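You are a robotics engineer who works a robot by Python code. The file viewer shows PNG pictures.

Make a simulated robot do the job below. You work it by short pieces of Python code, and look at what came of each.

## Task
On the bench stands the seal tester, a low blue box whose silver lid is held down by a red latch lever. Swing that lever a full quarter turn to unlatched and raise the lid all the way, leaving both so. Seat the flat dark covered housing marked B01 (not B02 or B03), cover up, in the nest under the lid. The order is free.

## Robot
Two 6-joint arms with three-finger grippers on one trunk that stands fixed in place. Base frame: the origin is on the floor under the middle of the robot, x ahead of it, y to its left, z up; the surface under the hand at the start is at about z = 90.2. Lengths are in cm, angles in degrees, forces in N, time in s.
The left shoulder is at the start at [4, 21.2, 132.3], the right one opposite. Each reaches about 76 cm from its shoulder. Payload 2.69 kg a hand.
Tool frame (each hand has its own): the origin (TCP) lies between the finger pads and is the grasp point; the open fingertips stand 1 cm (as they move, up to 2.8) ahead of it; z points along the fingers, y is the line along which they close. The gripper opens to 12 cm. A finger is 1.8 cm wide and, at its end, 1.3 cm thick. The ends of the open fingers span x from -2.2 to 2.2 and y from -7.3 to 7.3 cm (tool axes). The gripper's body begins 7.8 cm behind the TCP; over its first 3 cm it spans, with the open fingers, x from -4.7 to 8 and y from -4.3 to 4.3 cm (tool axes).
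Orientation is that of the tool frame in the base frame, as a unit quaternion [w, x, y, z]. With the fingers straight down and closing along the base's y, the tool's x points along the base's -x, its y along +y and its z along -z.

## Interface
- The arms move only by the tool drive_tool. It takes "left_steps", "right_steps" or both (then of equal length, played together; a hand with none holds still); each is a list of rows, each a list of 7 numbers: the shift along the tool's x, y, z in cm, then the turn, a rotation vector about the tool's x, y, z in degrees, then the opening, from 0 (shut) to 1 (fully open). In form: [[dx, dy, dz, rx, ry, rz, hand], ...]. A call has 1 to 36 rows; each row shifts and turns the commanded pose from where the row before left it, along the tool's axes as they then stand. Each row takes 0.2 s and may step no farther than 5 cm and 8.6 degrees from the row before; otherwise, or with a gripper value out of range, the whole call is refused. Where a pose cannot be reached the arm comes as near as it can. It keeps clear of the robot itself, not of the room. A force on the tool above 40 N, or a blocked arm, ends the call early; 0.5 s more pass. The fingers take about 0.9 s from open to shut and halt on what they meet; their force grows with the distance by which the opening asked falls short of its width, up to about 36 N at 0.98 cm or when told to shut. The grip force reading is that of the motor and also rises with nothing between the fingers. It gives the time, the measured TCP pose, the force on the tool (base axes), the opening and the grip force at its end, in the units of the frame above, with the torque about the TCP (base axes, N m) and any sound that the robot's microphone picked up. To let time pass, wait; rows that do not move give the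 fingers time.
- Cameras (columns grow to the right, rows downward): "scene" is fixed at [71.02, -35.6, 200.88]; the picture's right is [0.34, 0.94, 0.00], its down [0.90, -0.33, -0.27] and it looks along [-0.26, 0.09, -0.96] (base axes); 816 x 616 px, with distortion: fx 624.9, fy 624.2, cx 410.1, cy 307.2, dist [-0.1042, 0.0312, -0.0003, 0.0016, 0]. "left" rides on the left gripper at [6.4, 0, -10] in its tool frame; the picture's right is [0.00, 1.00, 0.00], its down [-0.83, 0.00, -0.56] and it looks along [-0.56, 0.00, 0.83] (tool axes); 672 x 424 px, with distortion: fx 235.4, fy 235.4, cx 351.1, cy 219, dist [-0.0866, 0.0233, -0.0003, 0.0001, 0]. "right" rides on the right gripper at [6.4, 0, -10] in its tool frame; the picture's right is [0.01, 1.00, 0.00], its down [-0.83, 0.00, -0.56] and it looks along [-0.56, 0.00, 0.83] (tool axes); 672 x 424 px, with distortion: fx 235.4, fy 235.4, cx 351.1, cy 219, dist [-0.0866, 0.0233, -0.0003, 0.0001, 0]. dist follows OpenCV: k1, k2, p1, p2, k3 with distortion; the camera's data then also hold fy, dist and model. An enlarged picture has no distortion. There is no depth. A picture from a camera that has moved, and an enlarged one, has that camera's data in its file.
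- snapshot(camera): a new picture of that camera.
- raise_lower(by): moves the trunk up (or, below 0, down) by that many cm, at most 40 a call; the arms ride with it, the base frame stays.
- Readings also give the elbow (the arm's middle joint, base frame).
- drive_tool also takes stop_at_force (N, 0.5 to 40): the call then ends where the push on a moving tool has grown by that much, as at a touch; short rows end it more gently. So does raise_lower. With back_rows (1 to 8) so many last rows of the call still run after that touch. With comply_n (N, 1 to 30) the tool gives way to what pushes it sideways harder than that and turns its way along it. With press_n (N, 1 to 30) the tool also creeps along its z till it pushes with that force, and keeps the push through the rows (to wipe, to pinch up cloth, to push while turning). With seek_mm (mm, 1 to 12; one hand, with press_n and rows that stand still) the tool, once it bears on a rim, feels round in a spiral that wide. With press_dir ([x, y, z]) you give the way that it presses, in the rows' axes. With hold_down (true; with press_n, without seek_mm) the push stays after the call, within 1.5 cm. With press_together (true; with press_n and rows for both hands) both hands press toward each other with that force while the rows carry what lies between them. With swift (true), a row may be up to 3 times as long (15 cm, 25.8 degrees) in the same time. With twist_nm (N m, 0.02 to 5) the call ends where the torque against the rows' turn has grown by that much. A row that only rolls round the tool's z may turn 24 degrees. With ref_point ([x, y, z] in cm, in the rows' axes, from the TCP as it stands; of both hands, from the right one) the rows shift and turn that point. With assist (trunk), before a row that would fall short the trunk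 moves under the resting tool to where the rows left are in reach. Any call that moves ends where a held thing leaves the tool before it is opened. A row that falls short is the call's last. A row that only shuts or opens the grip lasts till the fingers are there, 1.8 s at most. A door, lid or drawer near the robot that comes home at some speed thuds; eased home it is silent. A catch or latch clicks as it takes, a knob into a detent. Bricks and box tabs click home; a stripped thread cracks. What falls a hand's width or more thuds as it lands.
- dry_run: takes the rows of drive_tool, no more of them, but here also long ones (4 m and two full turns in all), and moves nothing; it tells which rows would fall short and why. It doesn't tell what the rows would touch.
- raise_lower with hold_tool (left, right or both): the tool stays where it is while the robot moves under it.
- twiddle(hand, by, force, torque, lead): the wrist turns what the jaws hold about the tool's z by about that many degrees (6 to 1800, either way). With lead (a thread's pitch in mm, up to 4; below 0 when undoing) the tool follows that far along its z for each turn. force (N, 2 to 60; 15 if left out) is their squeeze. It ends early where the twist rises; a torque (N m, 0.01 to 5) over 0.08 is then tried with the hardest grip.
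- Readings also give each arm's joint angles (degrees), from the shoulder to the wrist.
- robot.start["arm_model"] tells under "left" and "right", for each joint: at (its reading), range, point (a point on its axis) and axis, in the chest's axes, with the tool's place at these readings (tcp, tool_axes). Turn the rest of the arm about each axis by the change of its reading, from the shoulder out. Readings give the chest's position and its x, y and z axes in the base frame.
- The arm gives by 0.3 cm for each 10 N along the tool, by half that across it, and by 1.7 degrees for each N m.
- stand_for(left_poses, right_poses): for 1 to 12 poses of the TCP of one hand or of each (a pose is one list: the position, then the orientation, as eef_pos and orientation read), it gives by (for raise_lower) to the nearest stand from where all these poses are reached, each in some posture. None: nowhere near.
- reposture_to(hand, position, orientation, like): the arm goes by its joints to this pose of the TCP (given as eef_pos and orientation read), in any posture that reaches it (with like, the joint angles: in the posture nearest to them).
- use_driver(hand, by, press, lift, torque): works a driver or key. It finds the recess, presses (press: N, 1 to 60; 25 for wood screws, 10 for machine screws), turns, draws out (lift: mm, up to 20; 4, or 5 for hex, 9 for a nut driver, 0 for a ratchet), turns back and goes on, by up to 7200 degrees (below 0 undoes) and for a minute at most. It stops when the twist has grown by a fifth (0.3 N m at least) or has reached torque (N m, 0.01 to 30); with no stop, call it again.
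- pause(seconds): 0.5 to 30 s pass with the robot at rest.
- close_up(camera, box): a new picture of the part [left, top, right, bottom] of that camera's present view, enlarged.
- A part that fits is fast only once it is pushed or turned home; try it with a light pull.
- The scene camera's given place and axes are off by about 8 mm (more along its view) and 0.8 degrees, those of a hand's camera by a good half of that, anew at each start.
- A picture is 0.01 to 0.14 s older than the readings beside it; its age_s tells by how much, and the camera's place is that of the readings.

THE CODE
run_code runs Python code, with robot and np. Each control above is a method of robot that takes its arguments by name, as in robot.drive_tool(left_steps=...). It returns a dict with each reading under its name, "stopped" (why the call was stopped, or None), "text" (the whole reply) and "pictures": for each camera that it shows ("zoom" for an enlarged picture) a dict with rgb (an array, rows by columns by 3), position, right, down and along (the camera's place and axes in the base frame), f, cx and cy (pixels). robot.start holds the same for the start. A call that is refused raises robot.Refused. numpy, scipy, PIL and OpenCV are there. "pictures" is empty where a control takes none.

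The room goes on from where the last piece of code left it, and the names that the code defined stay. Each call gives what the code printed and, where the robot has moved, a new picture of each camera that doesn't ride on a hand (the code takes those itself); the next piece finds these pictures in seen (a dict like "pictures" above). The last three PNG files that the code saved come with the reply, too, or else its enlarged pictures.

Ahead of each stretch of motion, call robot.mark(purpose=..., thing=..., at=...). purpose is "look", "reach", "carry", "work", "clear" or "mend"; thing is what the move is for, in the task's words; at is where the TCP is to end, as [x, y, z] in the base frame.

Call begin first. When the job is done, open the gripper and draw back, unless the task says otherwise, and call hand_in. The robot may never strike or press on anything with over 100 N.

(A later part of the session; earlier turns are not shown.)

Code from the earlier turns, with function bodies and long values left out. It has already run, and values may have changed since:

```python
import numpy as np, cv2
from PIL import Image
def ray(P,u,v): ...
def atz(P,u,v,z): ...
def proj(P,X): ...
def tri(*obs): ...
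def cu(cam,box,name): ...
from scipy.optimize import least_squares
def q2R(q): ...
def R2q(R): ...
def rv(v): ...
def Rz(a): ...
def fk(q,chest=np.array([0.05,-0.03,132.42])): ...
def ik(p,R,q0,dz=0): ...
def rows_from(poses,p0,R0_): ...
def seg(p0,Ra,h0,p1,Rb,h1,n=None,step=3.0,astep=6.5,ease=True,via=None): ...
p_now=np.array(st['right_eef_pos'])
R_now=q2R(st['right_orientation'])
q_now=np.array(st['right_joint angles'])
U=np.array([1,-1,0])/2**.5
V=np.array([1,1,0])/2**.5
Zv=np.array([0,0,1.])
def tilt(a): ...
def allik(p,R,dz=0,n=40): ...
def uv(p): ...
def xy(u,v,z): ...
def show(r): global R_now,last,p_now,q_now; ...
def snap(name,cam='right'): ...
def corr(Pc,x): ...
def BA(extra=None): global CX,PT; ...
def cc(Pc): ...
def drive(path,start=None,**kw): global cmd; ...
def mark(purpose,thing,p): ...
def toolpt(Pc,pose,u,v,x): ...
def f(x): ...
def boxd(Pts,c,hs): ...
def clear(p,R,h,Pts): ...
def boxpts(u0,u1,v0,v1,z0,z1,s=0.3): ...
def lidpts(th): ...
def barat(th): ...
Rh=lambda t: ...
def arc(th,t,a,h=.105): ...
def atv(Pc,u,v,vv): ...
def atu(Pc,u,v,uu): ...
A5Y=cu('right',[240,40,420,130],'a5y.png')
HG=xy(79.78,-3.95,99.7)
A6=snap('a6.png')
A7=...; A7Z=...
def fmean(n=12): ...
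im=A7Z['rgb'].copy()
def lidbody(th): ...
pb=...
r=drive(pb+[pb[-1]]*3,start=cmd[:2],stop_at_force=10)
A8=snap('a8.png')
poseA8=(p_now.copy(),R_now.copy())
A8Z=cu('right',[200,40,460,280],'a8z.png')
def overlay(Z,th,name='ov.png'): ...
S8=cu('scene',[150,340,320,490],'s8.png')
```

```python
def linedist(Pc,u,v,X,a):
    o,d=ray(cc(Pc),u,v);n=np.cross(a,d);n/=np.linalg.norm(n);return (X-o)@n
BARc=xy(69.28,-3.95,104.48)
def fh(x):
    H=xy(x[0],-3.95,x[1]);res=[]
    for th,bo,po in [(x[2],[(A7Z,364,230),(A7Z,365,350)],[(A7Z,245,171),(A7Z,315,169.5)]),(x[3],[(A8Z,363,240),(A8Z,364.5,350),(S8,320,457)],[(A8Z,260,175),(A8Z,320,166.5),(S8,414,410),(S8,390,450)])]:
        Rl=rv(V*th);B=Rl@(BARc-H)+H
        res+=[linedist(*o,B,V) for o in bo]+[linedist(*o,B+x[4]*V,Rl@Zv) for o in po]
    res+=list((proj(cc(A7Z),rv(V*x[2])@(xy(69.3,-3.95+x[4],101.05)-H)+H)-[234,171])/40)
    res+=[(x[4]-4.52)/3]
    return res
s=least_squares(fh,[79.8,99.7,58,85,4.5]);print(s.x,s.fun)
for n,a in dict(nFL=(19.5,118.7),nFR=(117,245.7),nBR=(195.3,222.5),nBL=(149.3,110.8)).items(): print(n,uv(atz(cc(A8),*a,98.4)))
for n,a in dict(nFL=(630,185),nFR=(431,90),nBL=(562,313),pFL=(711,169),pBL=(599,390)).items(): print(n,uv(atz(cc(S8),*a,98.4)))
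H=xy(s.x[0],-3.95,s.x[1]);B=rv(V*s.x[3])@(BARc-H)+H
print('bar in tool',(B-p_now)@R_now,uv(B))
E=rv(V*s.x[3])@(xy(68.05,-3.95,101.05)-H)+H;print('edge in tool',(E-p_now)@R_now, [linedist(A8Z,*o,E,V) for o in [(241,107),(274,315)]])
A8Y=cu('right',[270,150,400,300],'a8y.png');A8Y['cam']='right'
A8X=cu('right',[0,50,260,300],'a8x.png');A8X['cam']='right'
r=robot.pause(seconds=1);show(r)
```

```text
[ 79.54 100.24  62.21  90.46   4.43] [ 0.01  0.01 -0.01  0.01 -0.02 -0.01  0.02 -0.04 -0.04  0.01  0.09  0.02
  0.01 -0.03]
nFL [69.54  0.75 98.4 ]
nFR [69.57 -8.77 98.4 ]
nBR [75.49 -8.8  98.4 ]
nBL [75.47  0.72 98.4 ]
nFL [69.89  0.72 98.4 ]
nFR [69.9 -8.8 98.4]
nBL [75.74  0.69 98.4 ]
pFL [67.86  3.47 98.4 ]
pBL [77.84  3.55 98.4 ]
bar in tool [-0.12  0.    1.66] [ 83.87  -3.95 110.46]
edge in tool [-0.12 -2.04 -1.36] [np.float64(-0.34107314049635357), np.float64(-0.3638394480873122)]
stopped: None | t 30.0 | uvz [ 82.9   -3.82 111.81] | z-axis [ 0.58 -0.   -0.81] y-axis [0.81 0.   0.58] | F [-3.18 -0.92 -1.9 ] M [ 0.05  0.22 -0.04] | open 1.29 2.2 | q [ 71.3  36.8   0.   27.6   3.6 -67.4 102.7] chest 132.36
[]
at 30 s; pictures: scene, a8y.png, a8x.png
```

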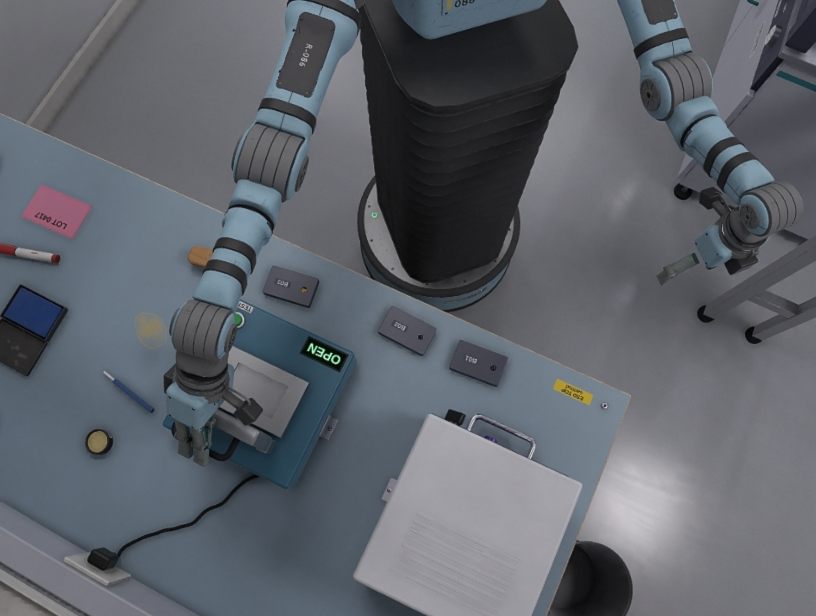

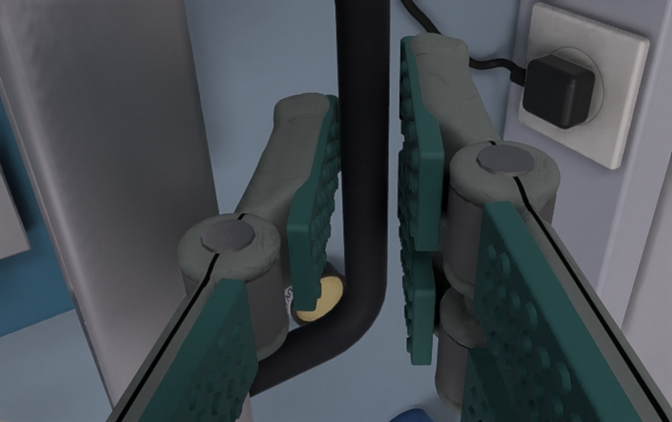

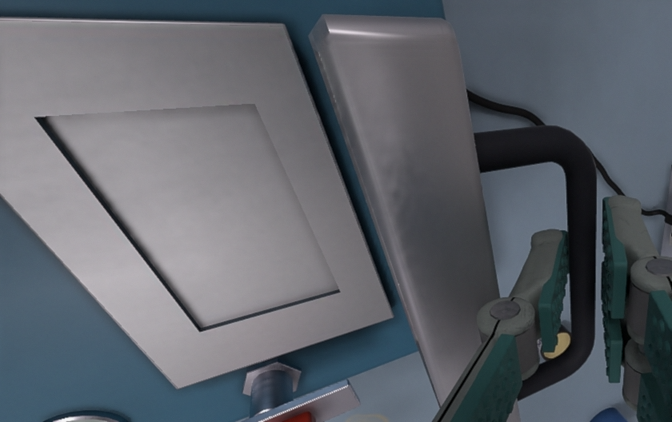

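```python
A8W=cu('right',[255,100,385,175],'a8w.png');A8W['cam']='right'
A8V=cu('right',[285,235,385,298],'a8v.png');A8V['cam']='right'
def runs(line,thr):
    m=line<thr;d=np.diff(np.r_[0,m.astype(int),0]);return [(int(a),int(b-1)) for a,b in zip(np.where(d==1)[0],np.where(d==-1)[0]) if b-a>8]
for nm,Z in(('W',A8W),('V',A8V)):
    g_=Z['rgb'].astype(float).mean(2)
    for x in (150,180,210,240,270,300,330): print(nm,'col',x,runs(g_[:,x],58))
    for y in (30,100,280,350): print(nm,'row',y,runs(g_[y],58))
```

```text
W col 150 [(26, 74), (135, 265), (356, 421)]
W col 180 [(38, 80), (132, 260)]
W col 210 [(46, 88), (128, 255)]
W col 240 [(53, 91), (125, 251)]
W col 270 [(59, 96), (122, 246)]
W col 300 [(71, 108), (118, 241)]
W col 330 [(93, 236)]
W row 30 [(100, 161)]
W row 100 [(282, 337)]
W row 280 [(412, 512), (533, 554)]
W row 350 [(416, 512), (533, 551)]
V col 150 [(83, 98), (102, 275), (278, 286), (288, 370)]
V col 180 [(56, 252), (269, 355)]
V col 210 [(0, 221), (239, 341)]
V col 240 [(0, 201), (214, 327)]
V col 270 [(0, 173), (198, 312)]
V col 300 [(0, 95), (187, 298)]
V col 330 [(67, 91), (162, 283)]
V row 30 [(31, 43), (199, 308), (354, 456), (488, 671)]
V row 100 [(19, 34), (59, 146), (152, 297), (345, 455), (492, 671)]
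V row 280 [(0, 152), (154, 172), (174, 336), (512, 561), (575, 671)]
V row 350 [(0, 192), (571, 603), (605, 671)]
at 30 s; pictures: a8w.png, a8v.png
```

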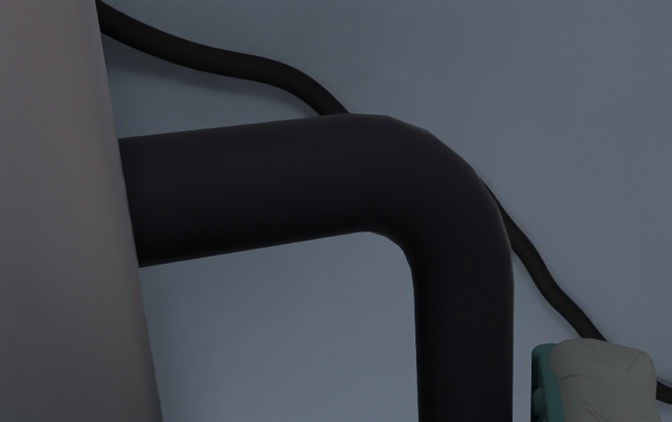

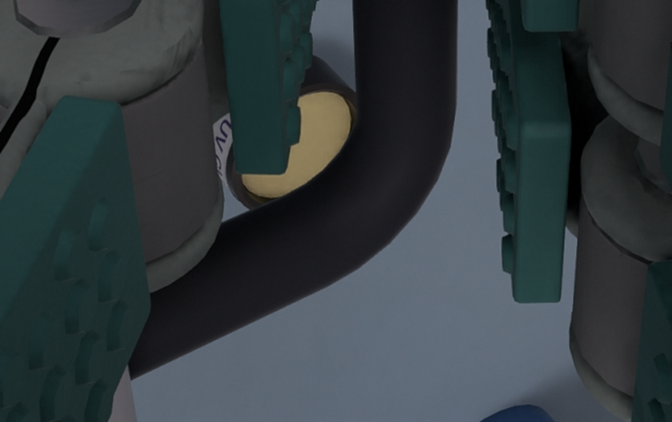

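```python
def fit_handle(bo,lo_,ro,x0,rad=None):
    def fh2(x):
        B=xy(x[0],x[1],x[2]);n=rv(V*x[3])@Zv;rr=x[4]
        res=[abs(linedist(*o,B,V))-rr for o in bo]+[abs(linedist(*o,B+4.5*V,n))-rr for o in lo_]+[abs(linedist(*o,B-4.5*V,n))-rr for o in ro]
        return res
    s=least_squares(fh2,x0);return s
s=fit_handle([(A8W,415.5,350),(A8W,512.5,350),(A8V,353.5,30),(A8V,456.5,30)],[(A8W,150,134.5),(A8W,150,265.5),(A8W,300,117.5),(A8W,300,241.5)],[(A8V,150,370.5),(A8V,270,312.5),(A8V,240,213.5)],[83.8,-3.95,110.6,88,.5])
print(s.x,s.fun);B8=xy(*s.x[:3]);print('bar in tool',(B8-p_now)@R_now)
for n,a in dict(thumbtip=(338,97,.9),thumbback=(275,102,.9),f1=(402,38,2.2),fback=(468,43,2.2),padbase=(307,222,.9),padbase2=(316,308,-.9),fb1=(420,152,2.2),fb2=(412,363,-2.2)).items(): print(n,toolpt(A8Y,poseA8,*a))
th=s.x[3];Rl=rv(V*th)
H=np.linalg.lstsq(np.eye(3)-Rl,B8-Rl@BARc,rcond=1e-6)[0];print('hinge',uv(H))
```

```text
[ 83.61  -3.92 110.85  88.23   0.49] [ 0. -0. -0.  0. -0. -0.  0.  0.  0.  0.  0.]
bar in tool [-0.1   0.01  1.19]
thumbtip [ 0.9  -0.56  2.2 ]
thumbback [ 0.9  -1.86  1.95]
f1 [2.2  0.78 2.21]
fback [2.2  2.08 1.94]
padbase [ 0.9  -0.76 -2.33]
padbase2 [-0.9  -0.72 -2.33]
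fb1 [ 2.2   0.93 -2.42]
fb2 [-2.2   0.94 -2.36]
hinge [ 79.73   0.   100.28]
at 30 s; pictures: none, as the robot has not moved
```

```python
HG=xy(79.6,-3.95,100.2)
def arc2(th,t,by,bz,v,h=.105):
    R=Rh(t);return (barat(th)+(v+3.95)*V-by*R[:,1]-bz*R[:,2],R,h)
print(uv(arc2(88.2,35.6,-.15,1.19,-3.82)[0]),uv(p_now),uv(cmd[0]))
plan=[(88.3,35,-.14,1.5,-4.6),(88.6,34.5,-.14,1.9,-5.4),(89.2,34.3,-.14,2.3,-6.1),(90.3,34.3,-.28,2.65,-6.35),(92,35,-.63,2.79,-6.35),(94,36.5,-.9,2.79,-6.35),(96.5,38.3,-1.0,2.79,-6.35),(99,39.8,-1.05,2.79,-6.35)]
pc=[arc2(*a) for a in plan]
for a,(p,R,h) in zip(plan,pc): print(a,uv(p),round(clear(p,R,h,lidbody(a[0])),2),ik(p,R,q_now))
print(robot.dry_run(right_steps=rows_from(pc,*cmd[:2]))['text'])
```

```text
[ 82.92  -3.82 111.78] [ 82.9   -3.82 111.81] [ 83.14  -3.95 111.82]
(88.3, 35, -0.14, 1.5, -4.6) [ 82.76  -4.6  112.03] 0.13 (array([ 70.1 ,  37.9 ,   0.  ,  29.64,   5.25, -69.13, 102.2 ]), np.float64(3.3476493244777944e-13))
(88.6, 34.5, -0.14, 1.9, -5.4) [ 82.6   -5.4  112.35] 0.37 (array([ 69.45,  38.97,   0.  ,  31.36,   6.47, -70.89, 101.54]), np.float64(5.1794314221007674e-14))
(89.2, 34.3, -0.14, 2.3, -6.1) [ 82.49  -6.1  112.64] 0.35 (array([ 68.66,  39.94,   0.  ,  33.12,   7.58, -72.29, 101.1 ]), np.float64(1.9226165988319578e-11))
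(90.3, 34.3, -0.28, 2.65, -6.35) [ 82.61  -6.35 112.92] 0.44 (array([ 69.55,  40.15,   0.  ,  32.13,   7.38, -72.06, 100.55]), np.float64(1.0536861640411533e-12))
(92, 35, -0.63, 2.79, -6.35) [ 83.1   -6.35 113.09] 0.66 (array([ 71.64,  39.86,   0.  ,  28.6 ,   6.17, -69.5 ,  99.9 ]), np.float64(7.626144649707992e-14))
(94, 36.5, -0.9, 2.79, -6.35) [ 83.6   -6.35 113.06] 0.74 (array([ 71.53,  39.8 ,   0.  ,  27.92,   5.92, -67.25, 100.01]), np.float64(4.3168971055144706e-14))
(96.5, 38.3, -1.0, 2.79, -6.35) [ 84.03  -6.35 112.86] 0.59 (array([ 69.81,  39.89,   0.  ,  29.41,   6.38, -65.6 , 100.66]), np.float64(7.034180312023496e-14))
(99, 39.8, -1.05, 2.79, -6.35) [ 84.42  -6.35 112.63] 0.41 (array([ 68.75,  39.89,   0.  ,  29.81,   6.52, -63.68, 101.11]), np.float64(2.9184500453570343e-13))
every row is in reach
at 30 s; pictures: scene
```

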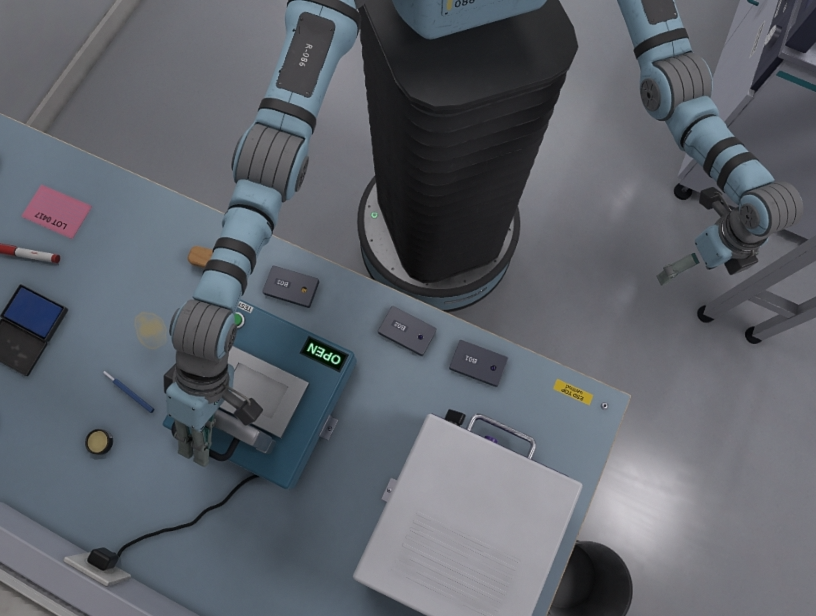

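```python
mark('work','silver lid',pc[-2][0])
r=drive(pc[:-1]+[pc[-2]]*3,start=cmd[:2],stop_at_force=10)
A9=snap('a9.png');A9['cam']='right';poseA9=(p_now.copy(),R_now.copy())
A9Z=cu('right',[200,40,460,280],'a9z.png');A9Z['cam']='right'
overlay(A9Z,96,'a9z.png')
S9=cu('scene',[150,340,320,490],'s9.png');S9['cam']='scene'
```

```text
stopped: stopped in row 3 (right hand): the force on the tool changed by as much as was asked; the commanded pose now lies on the row's line, as far along as the tool got | t 31.4 | uvz [ 82.65  -4.53 112.21] | z-axis [ 0.57 -0.   -0.82] y-axis [ 0.82 -0.    0.57] | F [ 0.57 -2.4  -1.1 ] M [0.01 0.1  0.02] | open 1.23 1.4 | q [ 70.   37.7   0.   30.6   5.1 -70.  102.5] chest 132.36
["right joints allow a turn about the tool's z of: [70.0, -270.0]", "stopped in row 3 (right hand): the force on the tool changed by as much as was asked; the commanded pose now lies on the row's line, as far along as the tool got"]
err [-1.37  1.82 -0.65] [ 2.31  2.41 -0.17]
at 31 s; pictures: scene, a9.png, a9z.png, s9.png
```

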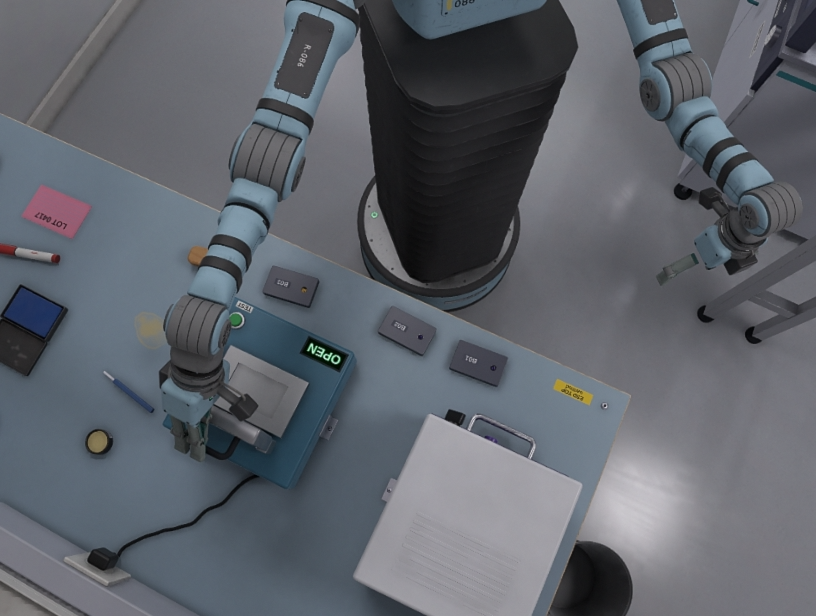

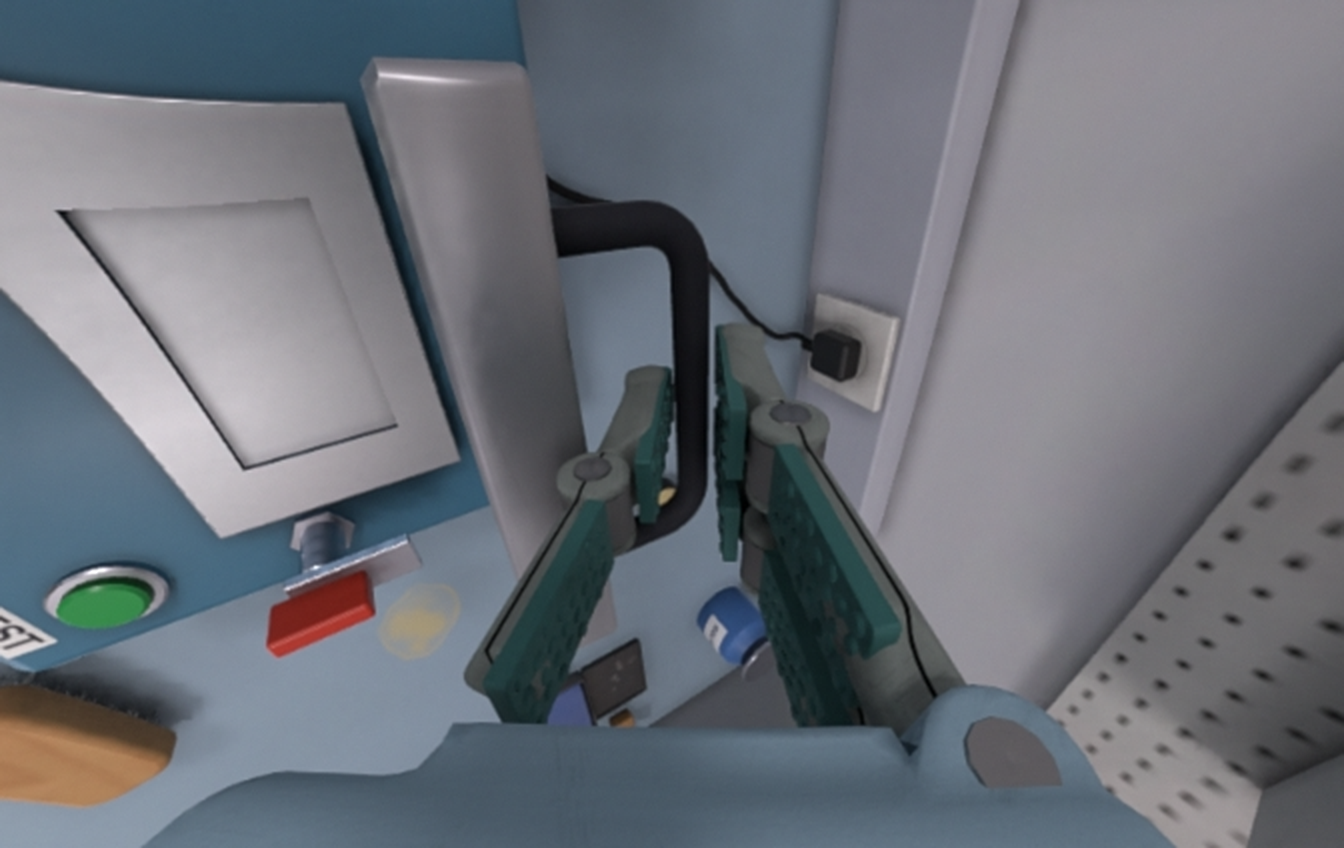

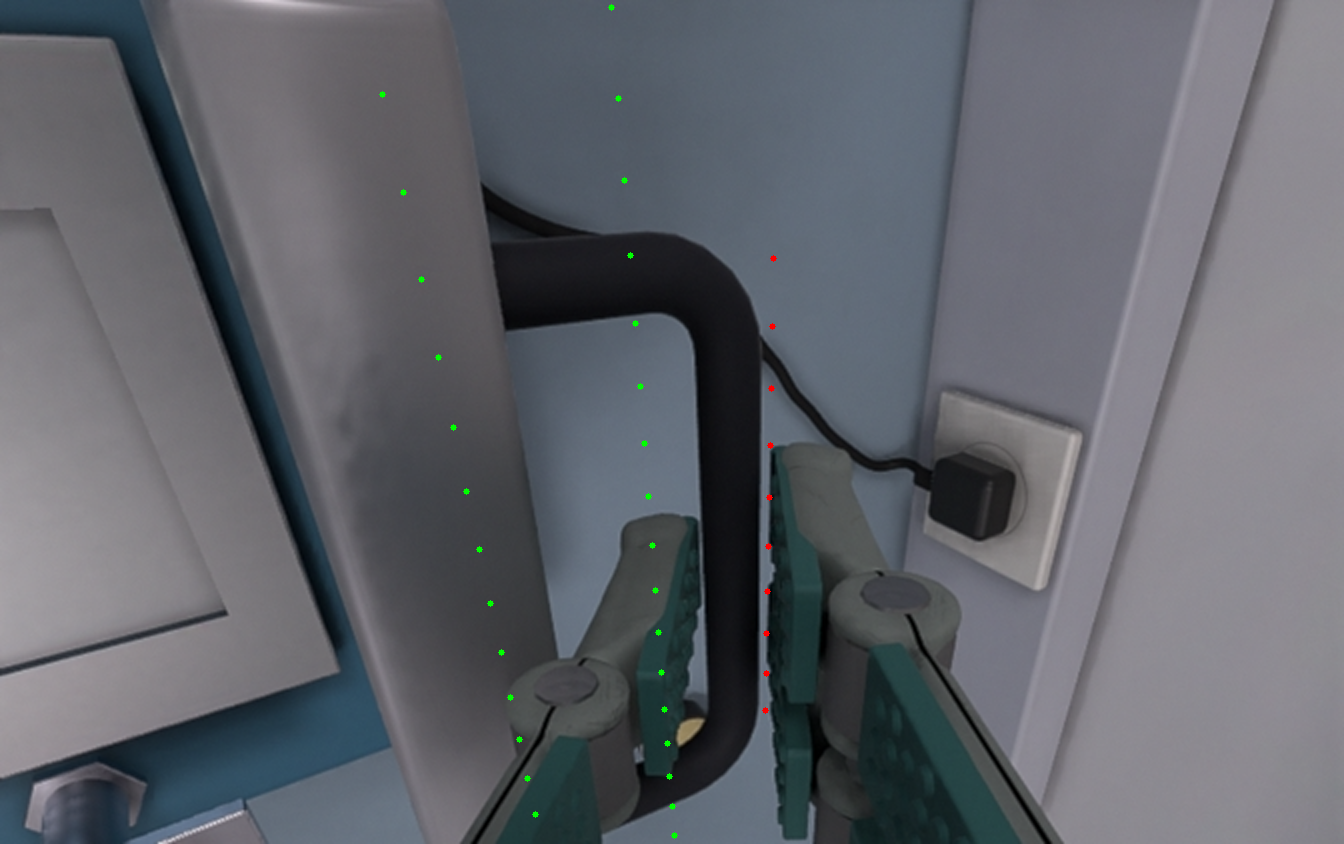

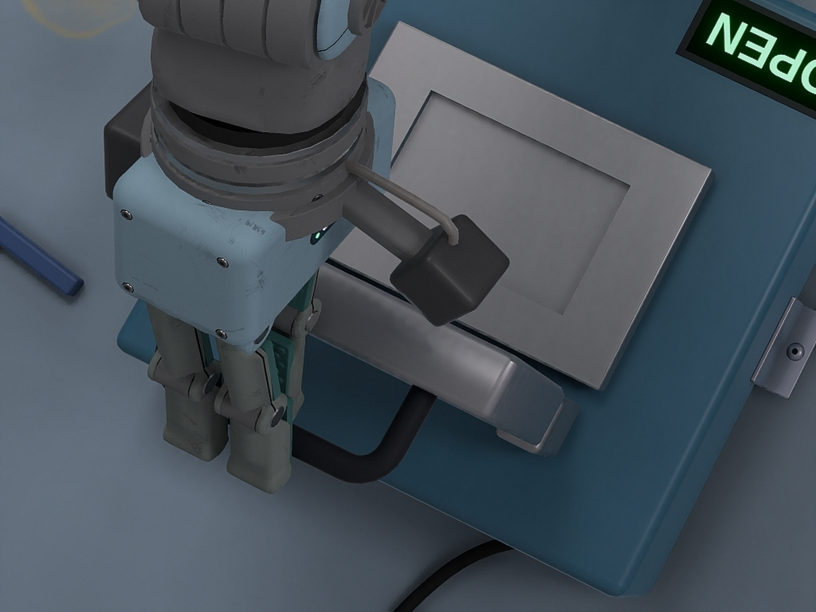

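```python
r=robot.pause(seconds=1);show(r)
def htq(r): return (np.array(r['right_moment'])+np.cross((np.array(r['right_eef_pos'])-HG)/100,r['right_ft_force']))@V
print('hinge torque on tool',htq(r))
A9W=cu('right',[255,85,385,160],'a9w.png');A9W['cam']='right'
A9V=cu('right',[285,220,385,283],'a9v.png');A9V['cam']='right'
A9Y=cu('right',[270,150,400,300],'a9y.png');A9Y['cam']='right'
```

```text
stopped: None | t 32.4 | uvz [ 82.6   -4.52 112.14] | z-axis [ 0.57 -0.   -0.82] y-axis [0.82 0.   0.57] | F [-2.62 -3.46 -0.4 ] M [-0.01  0.13 -0.02] | open 1.23 0.9 | q [ 70.4  37.7   0.   29.8   4.9 -69.6 102.2] chest 132.36
[]
hinge torque on tool -0.16604677292554634
at 32 s; pictures: scene, a9w.png, a9v.png, a9y.png
```

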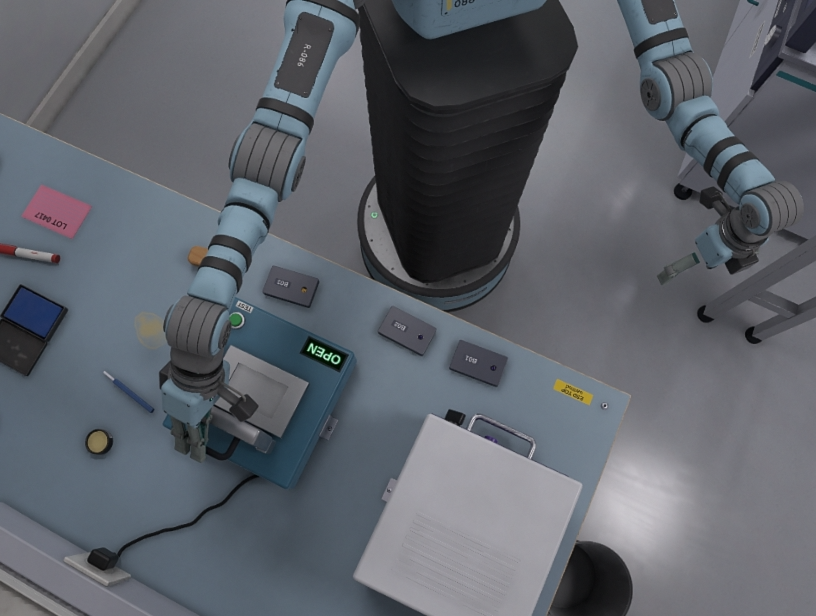

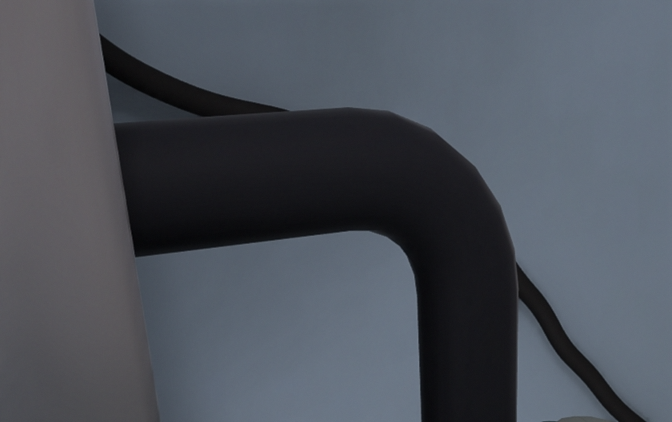

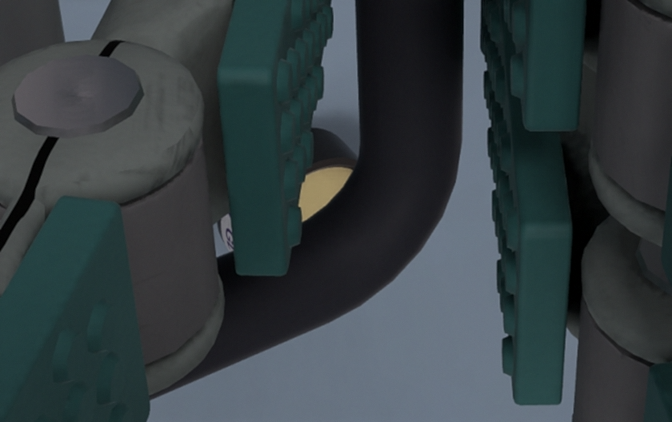

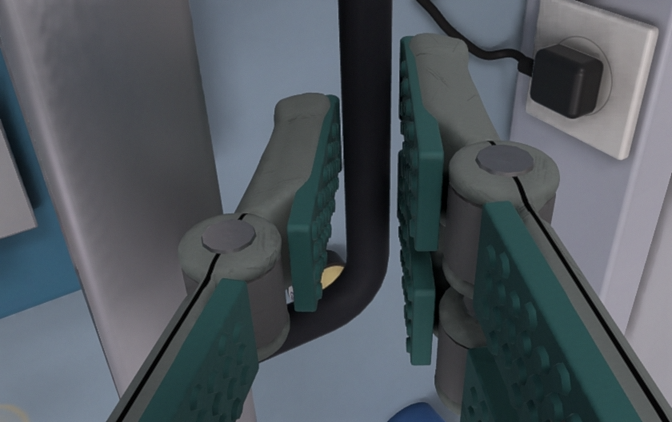

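```python
h=0.146
mark('clear','handle of the silver lid',p_now-4.4*R_now[:,2])
p_s,R_s=p_now.copy(),R_now.copy()
r=robot.drive_tool(right_steps=[[0,0,0,0,0,0,h]]+[[0,0,0,0,0,0,h]]*2);show(r);print(htq(r))
A10Y=cu('right',[270,150,400,300],'a10y.png');A10Y['cam']='right'
A10Z=cu('right',[200,40,460,280],'a10z.png');A10Z['cam']='right'
overlay(A10Z,87,'a10z.png')
S10=cu('scene',[150,340,320,490],'s10.png');S10['cam']='scene'
```

```text
stopped: None | t 33.7 | uvz [ 82.65  -4.31 112.17] | z-axis [ 0.57  0.   -0.82] y-axis [0.82 0.   0.57] | F [ 1.77 -0.78  2.  ] M [0.03 0.06 0.01] | open 1.73 0.1 | q [ 70.4  37.7   0.   30.    5.  -69.9 102.2] chest 132.43
["right joints allow a turn about the tool's z of: [70.0, -270.0]"]
0.20709601370708697
at 34 s; pictures: scene, a10y.png, a10z.png, s10.png
```

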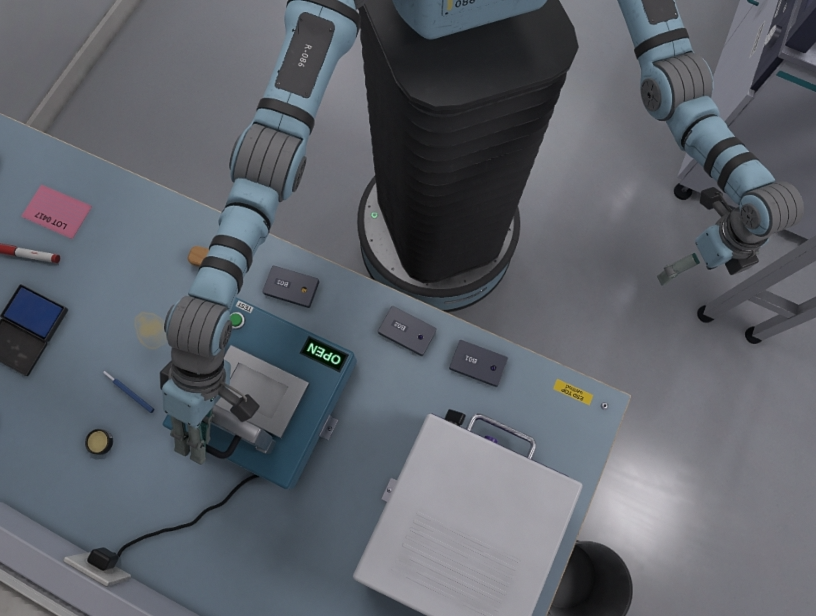

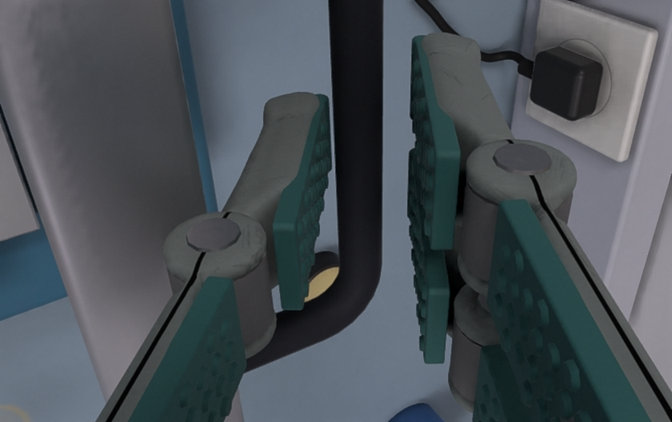

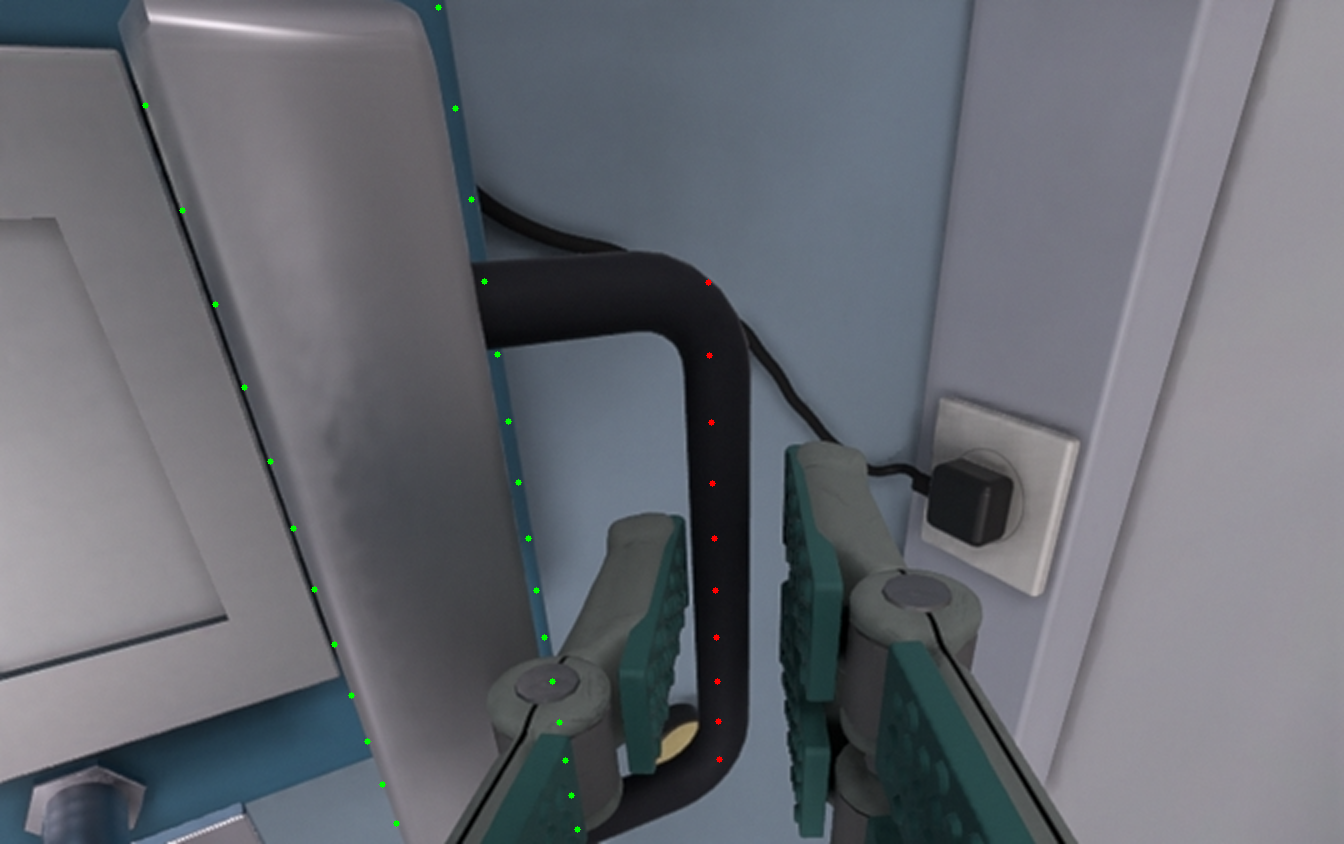

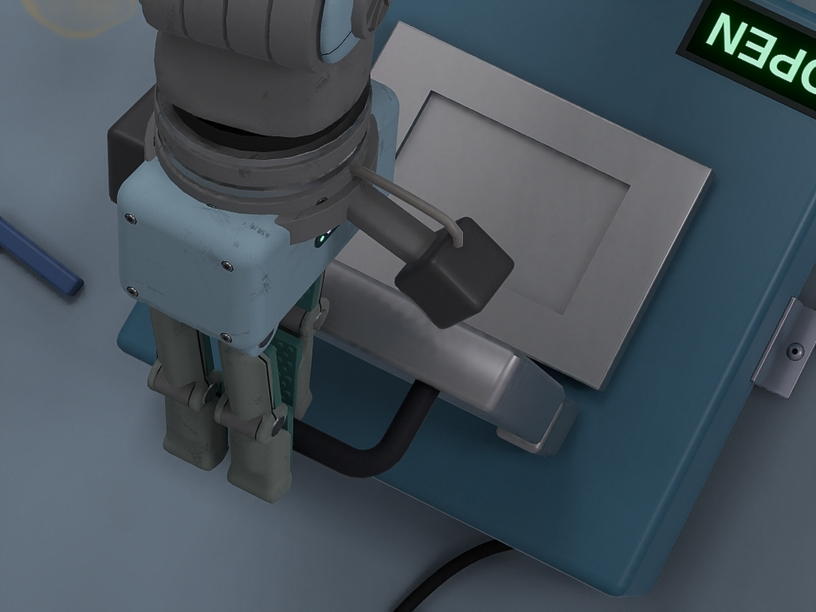

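```python
h=0.146
def push(th,t,gap=0,rr=1.3,v=-4.3):
    R=Rh(t);K=rv(V*th)@(xy(67.95+rr,v,98.5-gap)-HG)+HG
    return (K-R@np.array([0,2.15,2.15]),R,h)
zt=R_now[:,2].copy()
out=[(p_now-d*zt,R_now.copy(),h) for d in (0.5,1.3,2.2)]
pp=push(85.5,40,1.0)
around=seg(*out[-1],*pp,n=8,via=[out[-1][0]-4.5*zt,pp[0]+5*Zv-1.0*U])
for p,R,hh in out+around: print(uv(p),round(clear(p,R,hh,lidpts(85.5)),2),ik(p,R,q_now)[0])
print(robot.dry_run(right_steps=rows_from(out+around+[push(t,40) for t in (90,100,110,120)],p_now,R_now))['text'])
ok=min(clear(p,R,hh,lidpts(85.5)) for p,R,hh in around[2:])>0.5
if ok:
    mark('clear','handle of the silver lid',out[-1][0])
    r=drive(out,stop_at_force=15)
    if r['stopped'] is None:
        S11=cu('scene',[150,340,320,490],'s11.png');S11['cam']='scene'
        A11Z=cu('right',[200,40,460,280],'a11z.png');A11Z['cam']='right';overlay(A11Z,85.5,'a11z.png')
```

```text
[ 82.37  -4.31 112.58] -0.06 [ 68.84  37.87   0.    33.43   5.71 -72.1  102.8 ]
[ 81.91  -4.31 113.24] -0.06 [ 66.95  38.3    0.    38.33   6.7  -75.46 103.53]
[ 81.4   -4.31 113.98] 0.28 [ 65.39  38.75   0.    42.87   7.57 -78.71 104.25]
[ 80.67  -4.31 114.79] 0.15 [ 62.8   39.45   0.    49.21   8.87 -82.47 105.6 ]
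[ 79.42  -4.31 115.54] 0.4 [ 58.78  40.57   0.    57.9   10.92 -87.16 107.99]
[ 77.73  -4.3  115.85] 0.8 [ 53.64  42.08   0.    67.48  13.53 -91.56 111.5 ]
[ 75.9   -4.3  115.54] 1.55 [ 47.91  43.76   0.    76.42  16.24 -94.57 115.8 ]
[ 74.32  -4.3  114.6 ] 1.78 [ 42.26  45.26   0.    83.39  18.41 -95.58 120.15]
[ 73.32  -4.3  113.24] 1.36 [ 37.44  46.16   0.    87.59  19.49 -94.64 123.61]
[ 72.97  -4.3  111.77] 1.33 [ 34.05  46.3    0.    89.04  19.47 -92.47 125.6 ]
[ 73.07  -4.3  110.57] 1.33 [ 32.24  45.97   0.    88.69  18.93 -90.16 126.32]
every row is in reach
stopped: None | t 35.0 | uvz [ 81.42  -4.31 113.91] | z-axis [ 0.57  0.   -0.82] y-axis [0.82 0.   0.57] | F [-0.28 -0.14  0.5 ] M [ 0.01 -0.    0.04] | open 1.77 0.0 | q [ 65.6  38.8   0.   42.5   7.5 -78.4 104.1] chest 132.43
["right joints allow a turn about the tool's z of: [60.0, -270.0]"]
err [ 0.02  0.   -0.07] [-0.16 -0.18  0.01]
at 35 s; pictures: scene, s11.png, a11z.png
```

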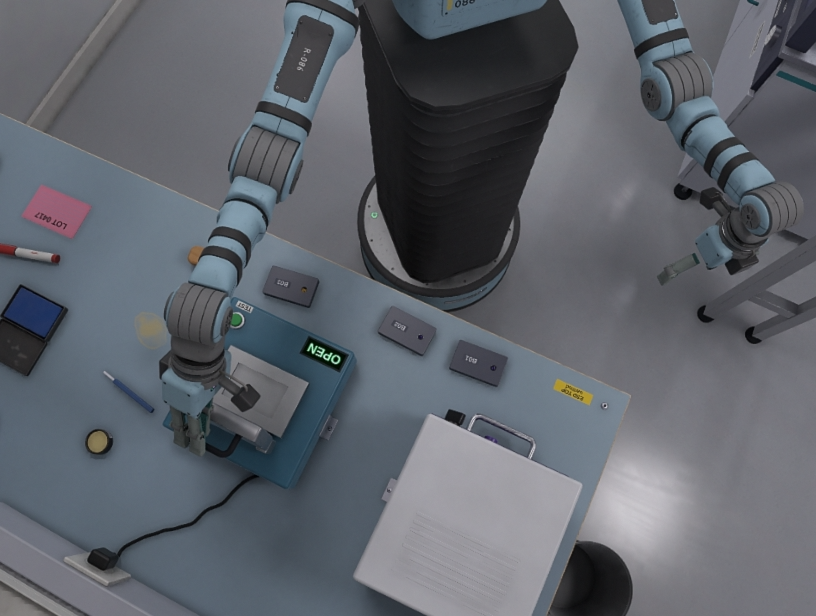

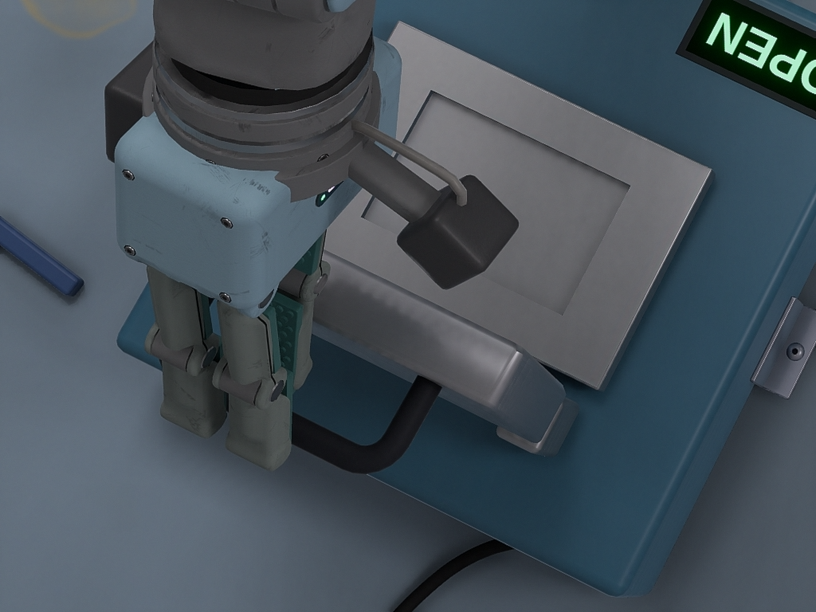

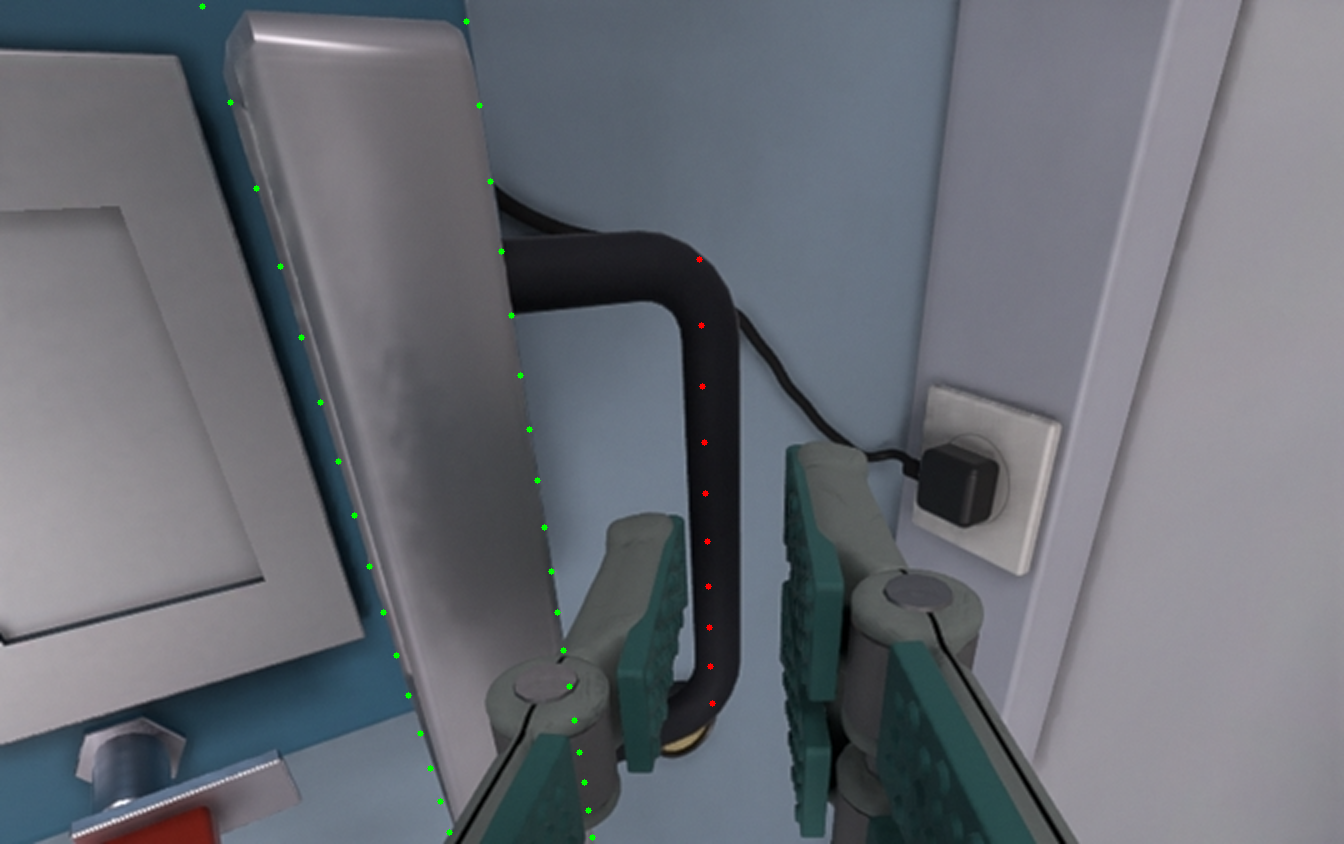

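```python
pp=push(85,40,0.6)
around=seg(p_now,R_now,h,*pp,n=8,via=[p_now-3.5*zt+1.5*Zv,pp[0]+5*Zv-1.0*U])
cl=[round(clear(p,R,hh,lidpts(85)),2) for p,R,hh in around];print(cl)
if min(cl)>0.35:
    mark('reach','underside of the silver lid',pp[0])
    r=drive(around)
    A12=snap('a12.png');A12['cam']='right';poseA12=(p_now.copy(),R_now.copy())
    A12Z=cu('right',[100,40,460,280],'a12z.png');A12Z['cam']='right';overlay(A12Z,85,'a12z.png')
    S12=cu('scene',[150,340,320,490],'s12.png');S12['cam']='scene'
```

```text
[np.float64(0.41), np.float64(0.55), np.float64(1.03), np.float64(1.45), np.float64(1.71), np.float64(1.15), np.float64(0.92), np.float64(0.94)]
stopped: None | t 37.0 | uvz [ 73.31  -4.6  110.55] | z-axis [ 0.64  0.   -0.77] y-axis [0.77 0.01 0.64] | F [-0.21  0.64  0.3 ] M [ 0.02 -0.01  0.01] | open 1.77 0.0 | q [ 32.8  46.3   0.   87.7  19.2 -89.9 125.4] chest 132.43
["right joints allow a turn about the tool's z of: [40.0, -290.0]"]
err [-0.07 -0.3  -0.03] [-0.13  0.19  0.35]
at 37 s; pictures: scene, a12.png, a12z.png, s12.png
```

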